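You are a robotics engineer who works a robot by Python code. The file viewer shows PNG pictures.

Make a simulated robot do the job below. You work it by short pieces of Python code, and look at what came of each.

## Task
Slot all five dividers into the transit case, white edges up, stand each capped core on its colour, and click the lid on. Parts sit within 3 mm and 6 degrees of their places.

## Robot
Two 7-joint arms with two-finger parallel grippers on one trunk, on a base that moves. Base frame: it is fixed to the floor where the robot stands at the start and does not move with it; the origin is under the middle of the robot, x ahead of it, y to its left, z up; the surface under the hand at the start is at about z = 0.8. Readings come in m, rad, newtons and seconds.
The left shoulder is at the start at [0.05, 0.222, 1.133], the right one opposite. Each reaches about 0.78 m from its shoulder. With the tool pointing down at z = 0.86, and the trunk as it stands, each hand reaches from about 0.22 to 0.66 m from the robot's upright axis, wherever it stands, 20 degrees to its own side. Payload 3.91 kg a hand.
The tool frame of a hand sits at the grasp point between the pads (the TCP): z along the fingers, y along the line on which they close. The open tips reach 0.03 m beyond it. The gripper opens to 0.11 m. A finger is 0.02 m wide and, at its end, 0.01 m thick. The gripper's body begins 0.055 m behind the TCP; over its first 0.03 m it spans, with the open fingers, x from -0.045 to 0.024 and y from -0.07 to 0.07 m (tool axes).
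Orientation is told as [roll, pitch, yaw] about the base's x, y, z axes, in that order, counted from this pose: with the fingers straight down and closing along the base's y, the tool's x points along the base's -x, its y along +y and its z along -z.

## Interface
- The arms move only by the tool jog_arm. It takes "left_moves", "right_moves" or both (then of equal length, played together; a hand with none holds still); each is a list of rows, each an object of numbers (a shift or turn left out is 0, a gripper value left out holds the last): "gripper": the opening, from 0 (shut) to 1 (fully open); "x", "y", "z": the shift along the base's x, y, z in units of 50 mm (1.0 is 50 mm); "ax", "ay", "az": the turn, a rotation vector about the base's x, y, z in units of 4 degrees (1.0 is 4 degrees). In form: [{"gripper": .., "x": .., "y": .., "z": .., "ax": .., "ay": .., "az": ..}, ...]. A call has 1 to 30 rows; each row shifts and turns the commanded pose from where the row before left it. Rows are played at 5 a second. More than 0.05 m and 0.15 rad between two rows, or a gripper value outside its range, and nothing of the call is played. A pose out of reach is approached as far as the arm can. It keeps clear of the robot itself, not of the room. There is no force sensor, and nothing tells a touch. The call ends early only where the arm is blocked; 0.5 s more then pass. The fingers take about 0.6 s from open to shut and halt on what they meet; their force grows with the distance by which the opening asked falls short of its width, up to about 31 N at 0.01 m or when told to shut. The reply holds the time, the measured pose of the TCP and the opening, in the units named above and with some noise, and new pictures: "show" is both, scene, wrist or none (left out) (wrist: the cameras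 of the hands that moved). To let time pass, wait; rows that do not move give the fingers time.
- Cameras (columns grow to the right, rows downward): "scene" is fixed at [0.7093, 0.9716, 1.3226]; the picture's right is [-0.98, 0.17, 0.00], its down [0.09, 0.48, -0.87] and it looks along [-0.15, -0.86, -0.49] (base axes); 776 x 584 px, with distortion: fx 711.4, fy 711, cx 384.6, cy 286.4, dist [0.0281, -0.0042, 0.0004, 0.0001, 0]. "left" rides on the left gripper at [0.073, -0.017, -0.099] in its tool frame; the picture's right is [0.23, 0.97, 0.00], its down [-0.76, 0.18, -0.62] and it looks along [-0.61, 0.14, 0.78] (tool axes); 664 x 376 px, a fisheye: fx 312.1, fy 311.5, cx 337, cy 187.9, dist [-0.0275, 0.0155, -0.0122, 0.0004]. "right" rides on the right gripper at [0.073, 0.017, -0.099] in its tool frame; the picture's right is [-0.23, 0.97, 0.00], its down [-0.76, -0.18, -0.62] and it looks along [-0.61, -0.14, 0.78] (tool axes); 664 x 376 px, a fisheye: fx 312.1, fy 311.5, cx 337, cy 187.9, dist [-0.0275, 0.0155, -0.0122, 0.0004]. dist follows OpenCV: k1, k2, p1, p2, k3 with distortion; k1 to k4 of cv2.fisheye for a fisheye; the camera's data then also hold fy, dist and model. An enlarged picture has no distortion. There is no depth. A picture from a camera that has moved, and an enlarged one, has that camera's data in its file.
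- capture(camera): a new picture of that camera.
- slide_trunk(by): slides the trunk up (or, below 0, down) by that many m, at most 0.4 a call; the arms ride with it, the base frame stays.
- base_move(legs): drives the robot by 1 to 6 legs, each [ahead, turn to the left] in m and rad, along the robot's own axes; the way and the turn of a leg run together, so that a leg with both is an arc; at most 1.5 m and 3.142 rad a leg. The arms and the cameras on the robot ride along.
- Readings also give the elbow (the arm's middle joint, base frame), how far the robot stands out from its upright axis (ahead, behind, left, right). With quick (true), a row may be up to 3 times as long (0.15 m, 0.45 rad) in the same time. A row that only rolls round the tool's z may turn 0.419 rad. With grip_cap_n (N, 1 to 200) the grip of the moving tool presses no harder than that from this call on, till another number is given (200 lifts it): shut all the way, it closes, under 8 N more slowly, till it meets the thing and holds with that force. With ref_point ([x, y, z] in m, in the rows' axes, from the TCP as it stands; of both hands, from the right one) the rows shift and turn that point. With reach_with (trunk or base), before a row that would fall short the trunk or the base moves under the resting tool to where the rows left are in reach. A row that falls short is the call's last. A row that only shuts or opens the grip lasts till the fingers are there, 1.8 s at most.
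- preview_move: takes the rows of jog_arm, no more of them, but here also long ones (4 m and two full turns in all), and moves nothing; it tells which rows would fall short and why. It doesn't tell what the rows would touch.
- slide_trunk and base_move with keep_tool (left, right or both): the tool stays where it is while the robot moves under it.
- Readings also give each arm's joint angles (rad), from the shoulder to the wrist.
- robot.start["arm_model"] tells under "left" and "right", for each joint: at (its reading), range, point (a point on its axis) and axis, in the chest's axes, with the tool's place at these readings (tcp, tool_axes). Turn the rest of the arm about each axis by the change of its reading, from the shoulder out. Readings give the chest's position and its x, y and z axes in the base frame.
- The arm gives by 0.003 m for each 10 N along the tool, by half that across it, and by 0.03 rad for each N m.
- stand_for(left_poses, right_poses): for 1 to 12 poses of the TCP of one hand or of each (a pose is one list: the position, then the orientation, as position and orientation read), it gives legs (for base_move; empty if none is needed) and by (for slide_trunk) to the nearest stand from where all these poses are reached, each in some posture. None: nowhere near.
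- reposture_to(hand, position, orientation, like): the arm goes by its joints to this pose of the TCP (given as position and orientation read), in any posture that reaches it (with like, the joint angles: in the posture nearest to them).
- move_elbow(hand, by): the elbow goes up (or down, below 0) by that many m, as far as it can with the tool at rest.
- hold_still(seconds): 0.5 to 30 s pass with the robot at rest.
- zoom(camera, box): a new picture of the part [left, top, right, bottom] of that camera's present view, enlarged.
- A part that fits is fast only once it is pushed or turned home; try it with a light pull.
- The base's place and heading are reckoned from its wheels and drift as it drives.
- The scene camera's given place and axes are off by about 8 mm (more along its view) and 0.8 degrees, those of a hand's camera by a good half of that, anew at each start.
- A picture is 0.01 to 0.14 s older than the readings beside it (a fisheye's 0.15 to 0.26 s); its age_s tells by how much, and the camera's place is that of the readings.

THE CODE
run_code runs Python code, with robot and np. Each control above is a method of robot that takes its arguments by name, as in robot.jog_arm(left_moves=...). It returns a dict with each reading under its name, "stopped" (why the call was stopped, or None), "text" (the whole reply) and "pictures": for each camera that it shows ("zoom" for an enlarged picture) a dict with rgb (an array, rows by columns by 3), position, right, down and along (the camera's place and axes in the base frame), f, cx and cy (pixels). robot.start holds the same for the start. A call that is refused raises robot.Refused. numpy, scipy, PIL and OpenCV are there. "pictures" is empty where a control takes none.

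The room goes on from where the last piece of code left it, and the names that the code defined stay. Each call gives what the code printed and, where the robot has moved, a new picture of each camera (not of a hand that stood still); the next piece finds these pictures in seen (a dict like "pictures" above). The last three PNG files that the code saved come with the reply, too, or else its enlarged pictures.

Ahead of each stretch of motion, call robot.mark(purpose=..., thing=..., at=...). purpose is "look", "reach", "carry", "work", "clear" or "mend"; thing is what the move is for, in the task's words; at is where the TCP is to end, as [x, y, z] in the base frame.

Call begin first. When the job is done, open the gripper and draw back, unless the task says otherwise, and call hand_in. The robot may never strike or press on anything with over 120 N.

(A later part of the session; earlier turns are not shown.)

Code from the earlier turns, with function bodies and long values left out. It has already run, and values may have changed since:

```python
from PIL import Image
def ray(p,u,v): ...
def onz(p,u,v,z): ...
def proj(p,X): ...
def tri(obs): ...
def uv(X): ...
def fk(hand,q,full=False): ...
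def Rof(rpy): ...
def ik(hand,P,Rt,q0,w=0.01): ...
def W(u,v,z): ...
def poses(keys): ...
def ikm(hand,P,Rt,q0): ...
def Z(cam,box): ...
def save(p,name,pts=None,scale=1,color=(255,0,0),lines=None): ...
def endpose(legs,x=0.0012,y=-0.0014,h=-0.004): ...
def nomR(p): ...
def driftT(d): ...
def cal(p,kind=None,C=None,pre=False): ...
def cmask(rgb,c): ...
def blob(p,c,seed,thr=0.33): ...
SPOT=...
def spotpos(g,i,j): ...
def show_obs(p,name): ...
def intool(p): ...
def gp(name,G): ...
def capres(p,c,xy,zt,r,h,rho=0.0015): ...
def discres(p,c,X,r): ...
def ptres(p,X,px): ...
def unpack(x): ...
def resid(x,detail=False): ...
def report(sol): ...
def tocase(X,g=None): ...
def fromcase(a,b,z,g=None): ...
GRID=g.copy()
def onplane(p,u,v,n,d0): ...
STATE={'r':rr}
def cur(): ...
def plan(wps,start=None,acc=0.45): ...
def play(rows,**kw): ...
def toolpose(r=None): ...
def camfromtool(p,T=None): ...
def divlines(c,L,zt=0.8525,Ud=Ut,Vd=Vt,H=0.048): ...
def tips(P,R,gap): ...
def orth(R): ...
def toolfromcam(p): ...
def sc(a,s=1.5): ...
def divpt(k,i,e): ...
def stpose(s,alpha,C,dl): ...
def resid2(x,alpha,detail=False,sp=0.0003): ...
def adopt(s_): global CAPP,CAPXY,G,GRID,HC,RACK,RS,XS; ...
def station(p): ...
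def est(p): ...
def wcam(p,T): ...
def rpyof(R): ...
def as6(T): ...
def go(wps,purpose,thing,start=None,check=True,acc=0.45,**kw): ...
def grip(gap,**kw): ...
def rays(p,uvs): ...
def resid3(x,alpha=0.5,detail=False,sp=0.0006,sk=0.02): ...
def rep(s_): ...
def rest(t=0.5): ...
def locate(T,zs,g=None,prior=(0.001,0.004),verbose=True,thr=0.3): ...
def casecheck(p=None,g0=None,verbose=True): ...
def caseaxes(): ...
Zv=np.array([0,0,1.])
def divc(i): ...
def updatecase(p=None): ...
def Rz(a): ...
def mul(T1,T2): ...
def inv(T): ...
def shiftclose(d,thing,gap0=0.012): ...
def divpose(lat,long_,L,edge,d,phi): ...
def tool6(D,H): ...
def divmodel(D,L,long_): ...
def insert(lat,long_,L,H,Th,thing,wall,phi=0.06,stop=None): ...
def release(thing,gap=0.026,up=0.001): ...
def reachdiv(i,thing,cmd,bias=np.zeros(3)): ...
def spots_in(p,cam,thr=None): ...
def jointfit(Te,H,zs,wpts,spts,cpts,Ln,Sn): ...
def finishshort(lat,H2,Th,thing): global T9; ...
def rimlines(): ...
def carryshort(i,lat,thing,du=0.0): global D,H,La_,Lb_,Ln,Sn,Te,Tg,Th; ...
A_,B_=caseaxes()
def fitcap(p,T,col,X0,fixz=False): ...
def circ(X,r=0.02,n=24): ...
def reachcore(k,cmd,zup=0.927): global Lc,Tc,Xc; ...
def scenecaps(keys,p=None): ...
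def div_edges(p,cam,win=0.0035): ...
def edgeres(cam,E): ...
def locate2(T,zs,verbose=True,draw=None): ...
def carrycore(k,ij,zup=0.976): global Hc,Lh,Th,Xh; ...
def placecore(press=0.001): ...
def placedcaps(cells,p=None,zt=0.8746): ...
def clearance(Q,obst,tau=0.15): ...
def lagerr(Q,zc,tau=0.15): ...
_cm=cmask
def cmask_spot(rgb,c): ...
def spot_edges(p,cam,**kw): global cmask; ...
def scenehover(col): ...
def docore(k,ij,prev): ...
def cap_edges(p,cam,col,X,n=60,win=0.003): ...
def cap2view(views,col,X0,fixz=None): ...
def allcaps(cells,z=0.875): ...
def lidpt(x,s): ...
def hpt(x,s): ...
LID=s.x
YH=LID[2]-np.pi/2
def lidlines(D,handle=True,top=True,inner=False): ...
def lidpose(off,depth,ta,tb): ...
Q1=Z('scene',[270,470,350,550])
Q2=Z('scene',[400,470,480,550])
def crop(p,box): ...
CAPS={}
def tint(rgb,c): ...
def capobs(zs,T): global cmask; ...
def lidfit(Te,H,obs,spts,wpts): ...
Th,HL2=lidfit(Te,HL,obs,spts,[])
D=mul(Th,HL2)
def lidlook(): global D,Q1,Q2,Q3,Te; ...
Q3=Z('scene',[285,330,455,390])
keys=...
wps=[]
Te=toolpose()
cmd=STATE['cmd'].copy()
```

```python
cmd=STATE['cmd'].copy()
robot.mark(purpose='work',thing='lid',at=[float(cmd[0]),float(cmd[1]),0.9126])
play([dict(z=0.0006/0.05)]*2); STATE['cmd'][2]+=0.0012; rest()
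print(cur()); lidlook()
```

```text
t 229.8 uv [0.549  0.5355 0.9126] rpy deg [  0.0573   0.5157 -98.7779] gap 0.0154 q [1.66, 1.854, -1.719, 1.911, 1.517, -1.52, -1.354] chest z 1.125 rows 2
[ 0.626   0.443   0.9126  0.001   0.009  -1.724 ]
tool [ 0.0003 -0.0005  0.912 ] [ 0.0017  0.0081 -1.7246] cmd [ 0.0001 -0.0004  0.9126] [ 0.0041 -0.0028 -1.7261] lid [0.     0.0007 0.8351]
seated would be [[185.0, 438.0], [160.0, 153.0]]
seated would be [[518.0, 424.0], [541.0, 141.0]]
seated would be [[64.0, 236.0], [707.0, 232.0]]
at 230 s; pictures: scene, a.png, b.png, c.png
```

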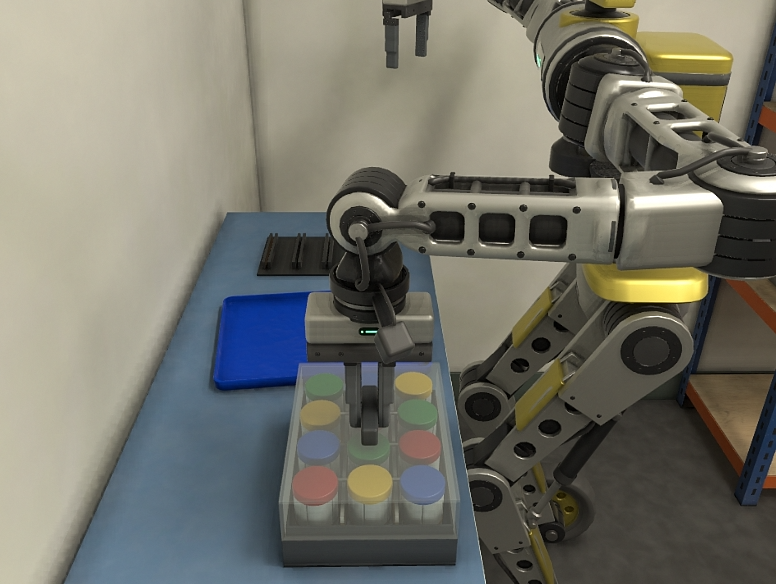

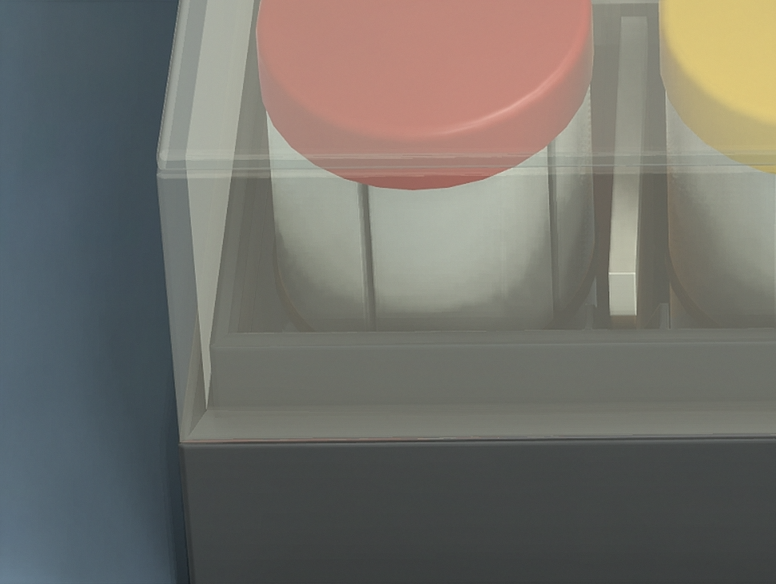

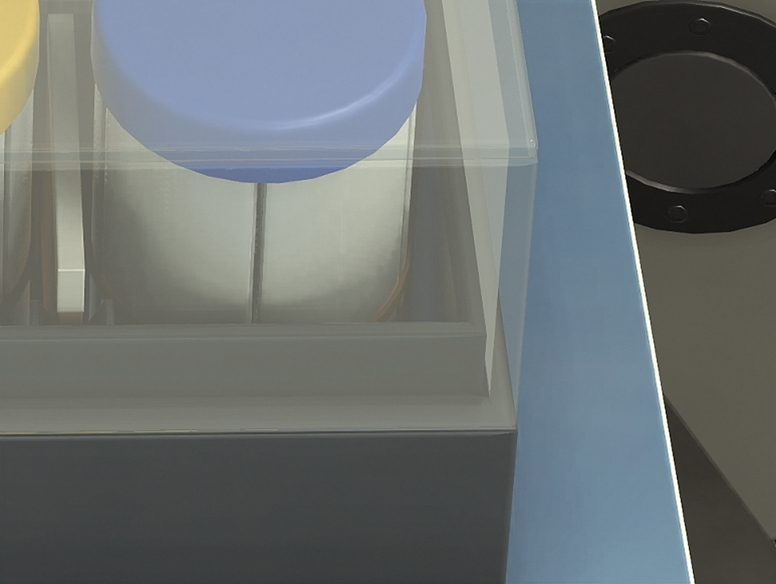

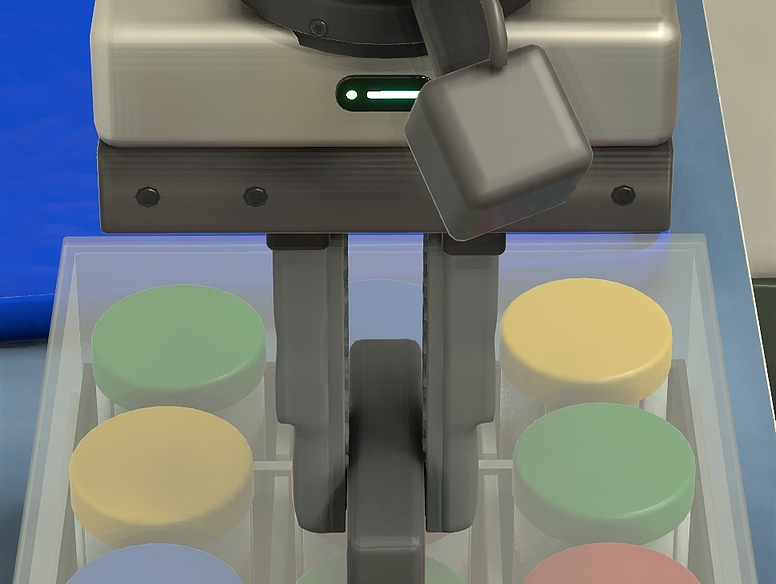

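```python
before=cur(); pb=Z('scene',[330,335,410,400])
cmd=STATE['cmd'].copy()
robot.mark(purpose='clear',thing='lid',at=[float(cmd[0]),float(cmd[1]),1.0])
play([dict(gripper=0.04/0.11)]); rest()
print((cur()-before)*1000); pa=Z('scene',[330,335,410,400])
Image.fromarray(np.hstack([pb['rgb'],pa['rgb']])).save('a.png')
save(Z('scene',[270,480,350,560]),'b.png')
```

```text
t 230.9 uv [0.5499 0.5343 0.9152] rpy deg [  0.1719   0.6303 -98.7206] gap 0.0407 q [1.662, 1.85, -1.712, 1.909, 1.518, -1.527, -1.354] chest z 1.1251 rows 1
[ 0.6 -1.4  2.6  0.   0.   1. ]
at 231 s; pictures: scene, left, a.png, b.png
```

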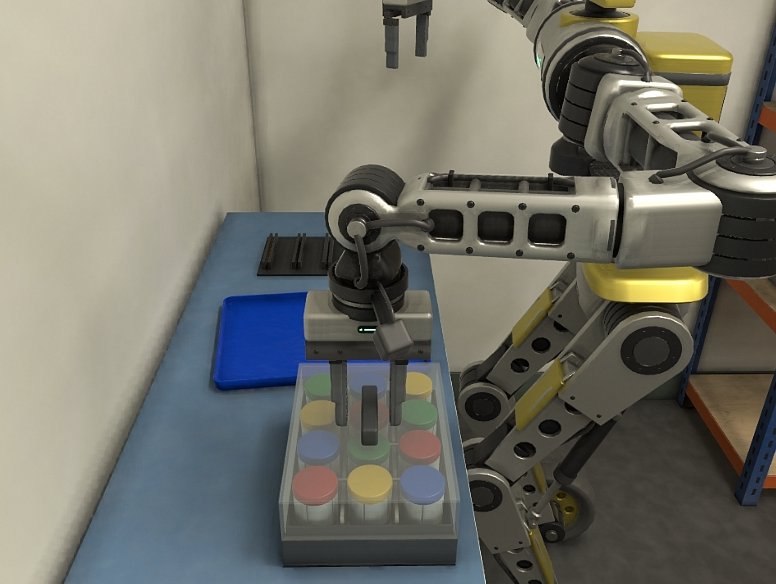

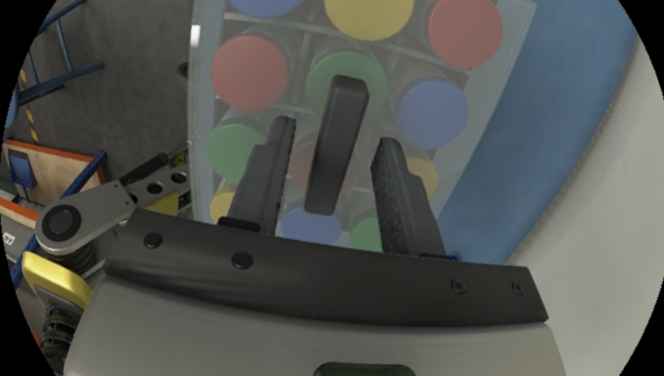

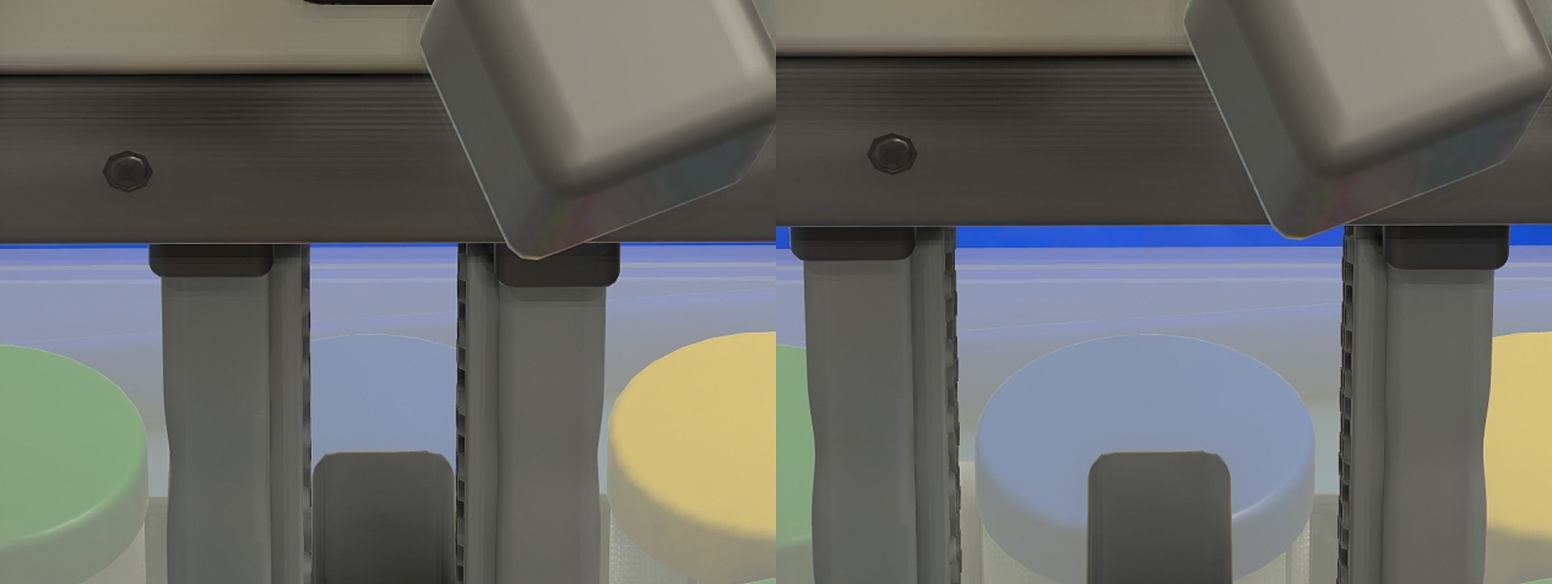

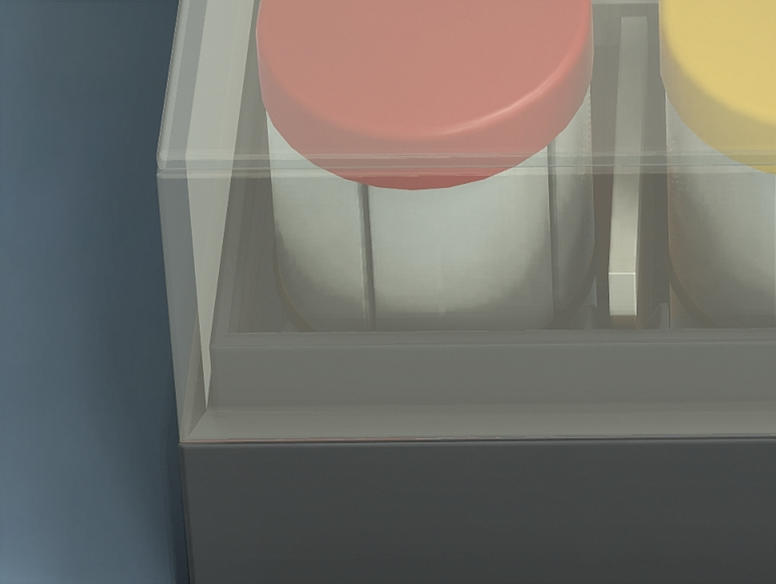

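```python
cmd=STATE['cmd'].copy()
end=W(0.55,0.45,1.06)
r=go([dict(p=[cmd[0],cmd[1],0.99],rpy=cmd[3:],v=0.15,rad=0.04),dict(p=end,yaw=YH,v=0.18,g=0.11)],'clear','lid',start=cmd); rest()
Sf=Z('scene',[270,350,480,580])
Sa2=Z('scene',[285,360,455,460]); Sb2=Z('scene',[285,420,455,530])
q1=Z('scene',[270,480,350,560]); q2=Z('scene',[400,480,480,560])
print('shoulder',tocase(onz(cal(q1),179,445,0.8343)))
cmask=tint
try:
    for ij in SPOT:
        p=Sa2 if ij[1]<2 else Sb2; t=spotpos(GRID,*ij); Xq,*o=cap2view([(p,cal(p))],SPOT[ij],CAPS[ij],fixz=0.875); print(ij,SPOT[ij],np.round((tocase(Xq)-tocase(t))[:2]*1000,1),o)
finally: cmask=_cm
save(Sf,'a.png'); Image.fromarray(np.hstack([q1['rgb'],q2['rgb']])).save('b.png')
```

```text
t 233.3 uv [0.5497 0.4499 1.0611] rpy deg [ -0.1146   0.573  -98.5487] gap 0.1103 q [1.784, 1.672, -1.346, 2.049, 1.754, -1.972, -1.004] chest z 1.1341 rows 7
shoulder [0.0777 0.1017 0.8343]
(0, 0) Y [1.4 0.1] [[41], array([0.27]), 0.91]
(1, 0) B [ 2.  -0.6] [[16], array([0.01]), 0.83]
(2, 0) G [0.6 1.8] [[38], array([0.32]), 0.9]
(0, 1) G [-0.  -0.3] [[38], array([0.32]), 0.9]
(1, 1) R [1.  9.8] [[31], array([0.01]), 0.94]
(2, 1) Y [ 2. -0.] [[45], array([0.32]), 0.85]
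(0, 2) R [ 0.9 -0.5] [[43], array([0.22]), 0.89]
(1, 2) G [1.5 0.4] [[22], array([0.34]), 0.79]
(2, 2) B [ 1.1 -1.3] [[36], array([0.01]), 0.92]
(0, 3) B [1.4 0.1] [[51], array([0.16]), 0.91]
(1, 3) Y [0.4 6.7] [[60], array([-0.]), 0.89]
(2, 3) R [ 1.  -0.1] [[60], array([0.31]), 0.94]
at 234 s; pictures: scene, left, a.png, b.png
```

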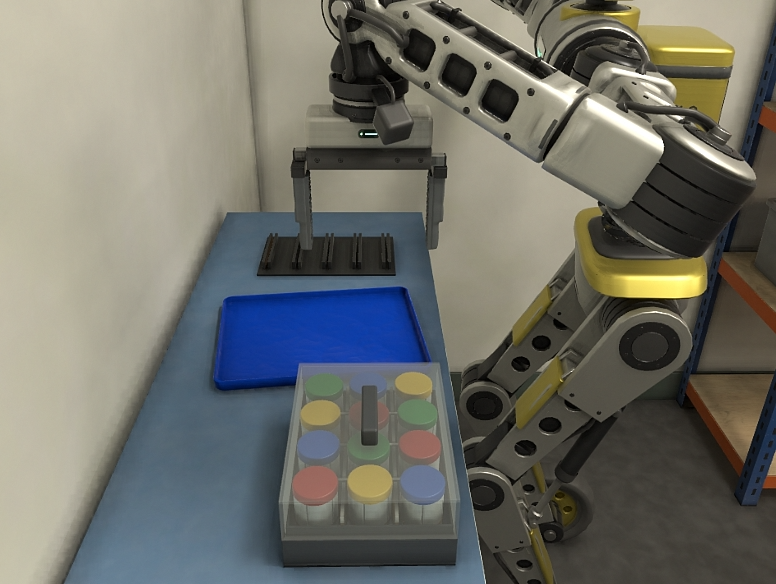

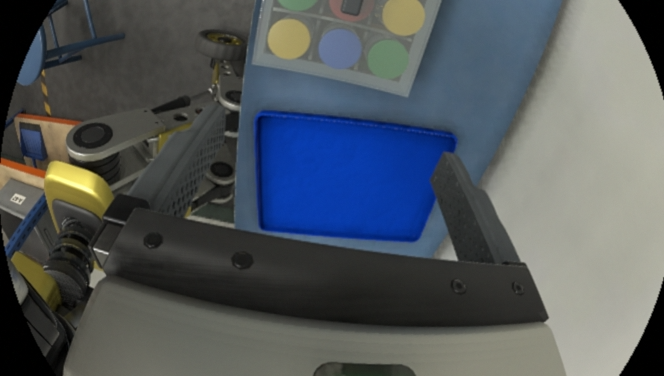

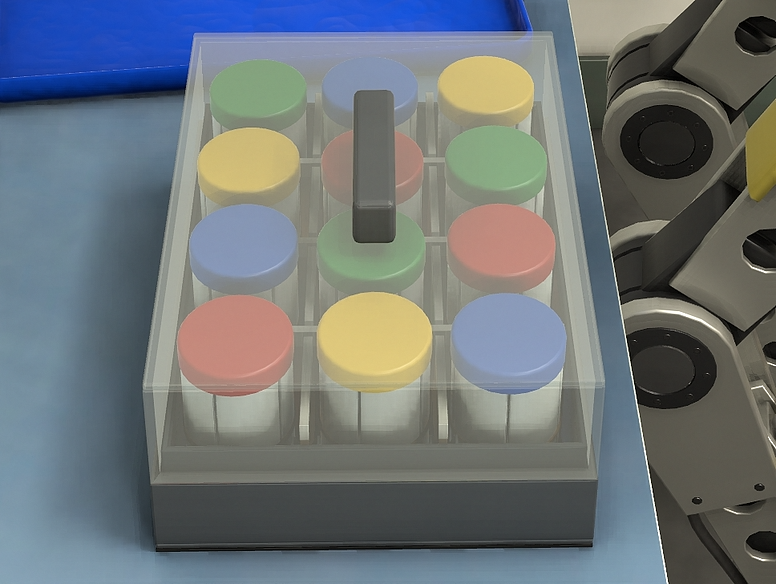

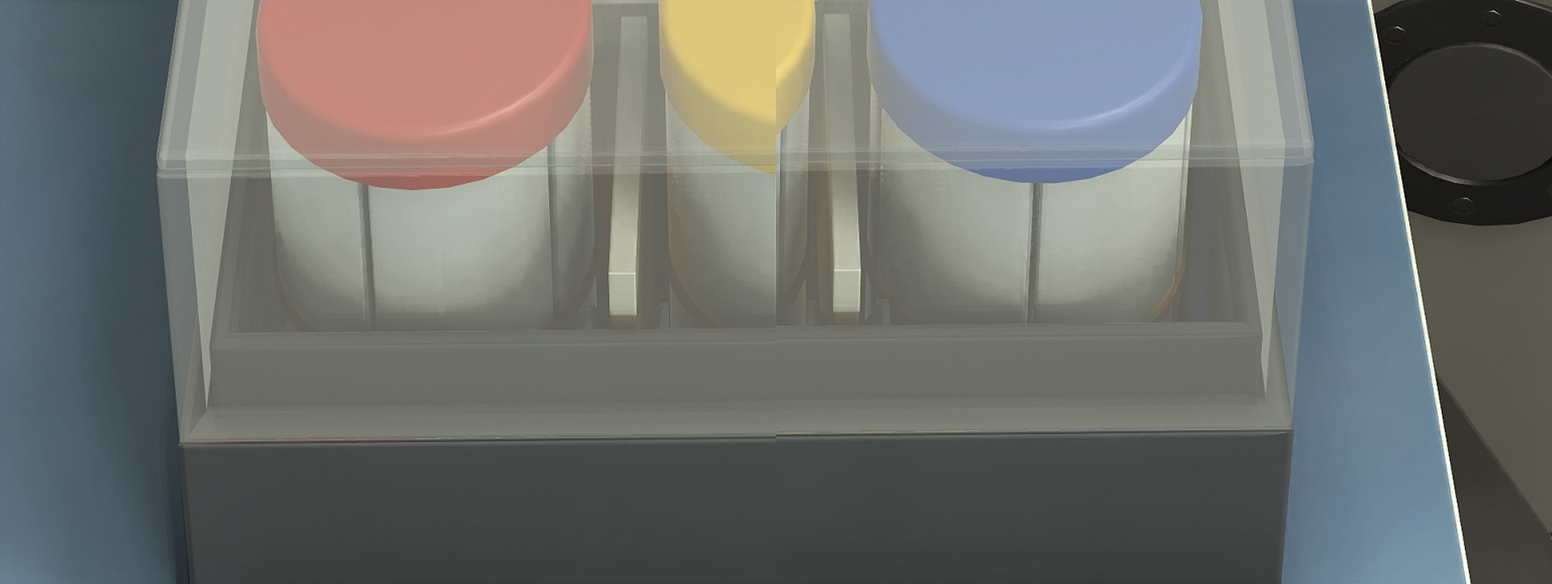

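```python
ls=sum([circ(CAPS[ij]+A_*0.00035-Zv*0.001,r=0.0197) for ij in SPOT],[])
Sg=Z('scene',[285,365,455,515]); save(cal(Sg),'a.png',lines=ls,scale=1.5)
for ij in [(1,1),(1,3)]:
    p=Sa2 if ij[1]<2 else Sb2; cmask=tint
    try: c=cap_edges(p,cal(p),SPOT[ij],CAPS[ij])
    finally: cmask=_cm
    e=capres(cal(p),c,CAPS[ij][:2]+A_[:2]*0.00035,CAPS[ij][2],*CAPP[1:])*1000; print(ij,len(c),np.round(np.percentile(e,[10,50,90]),2))
```

```text
(1, 1) 32 [0.26 0.38 0.57]
(1, 3) 60 [0.12 0.31 0.65]
at 234 s; pictures: a.png
```

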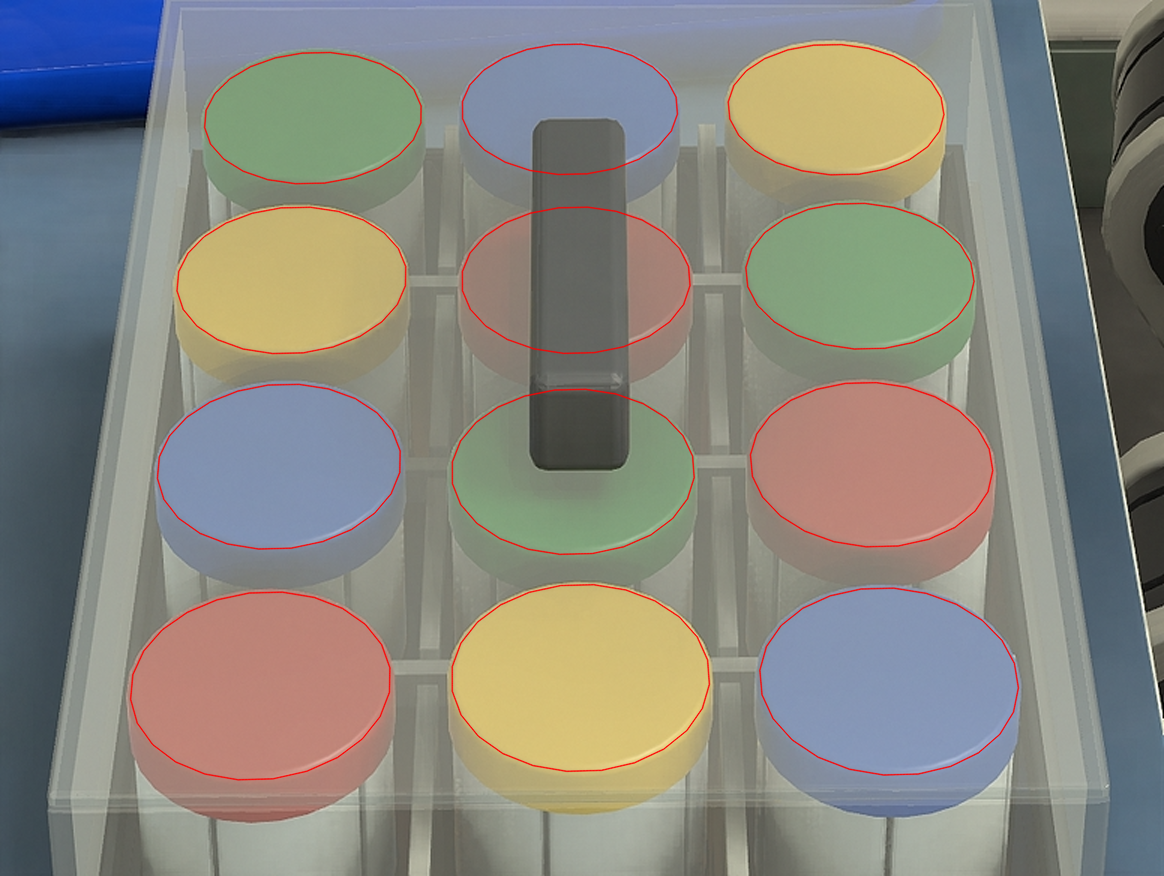

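Request:
hand_in()

```text
Handed in.
```

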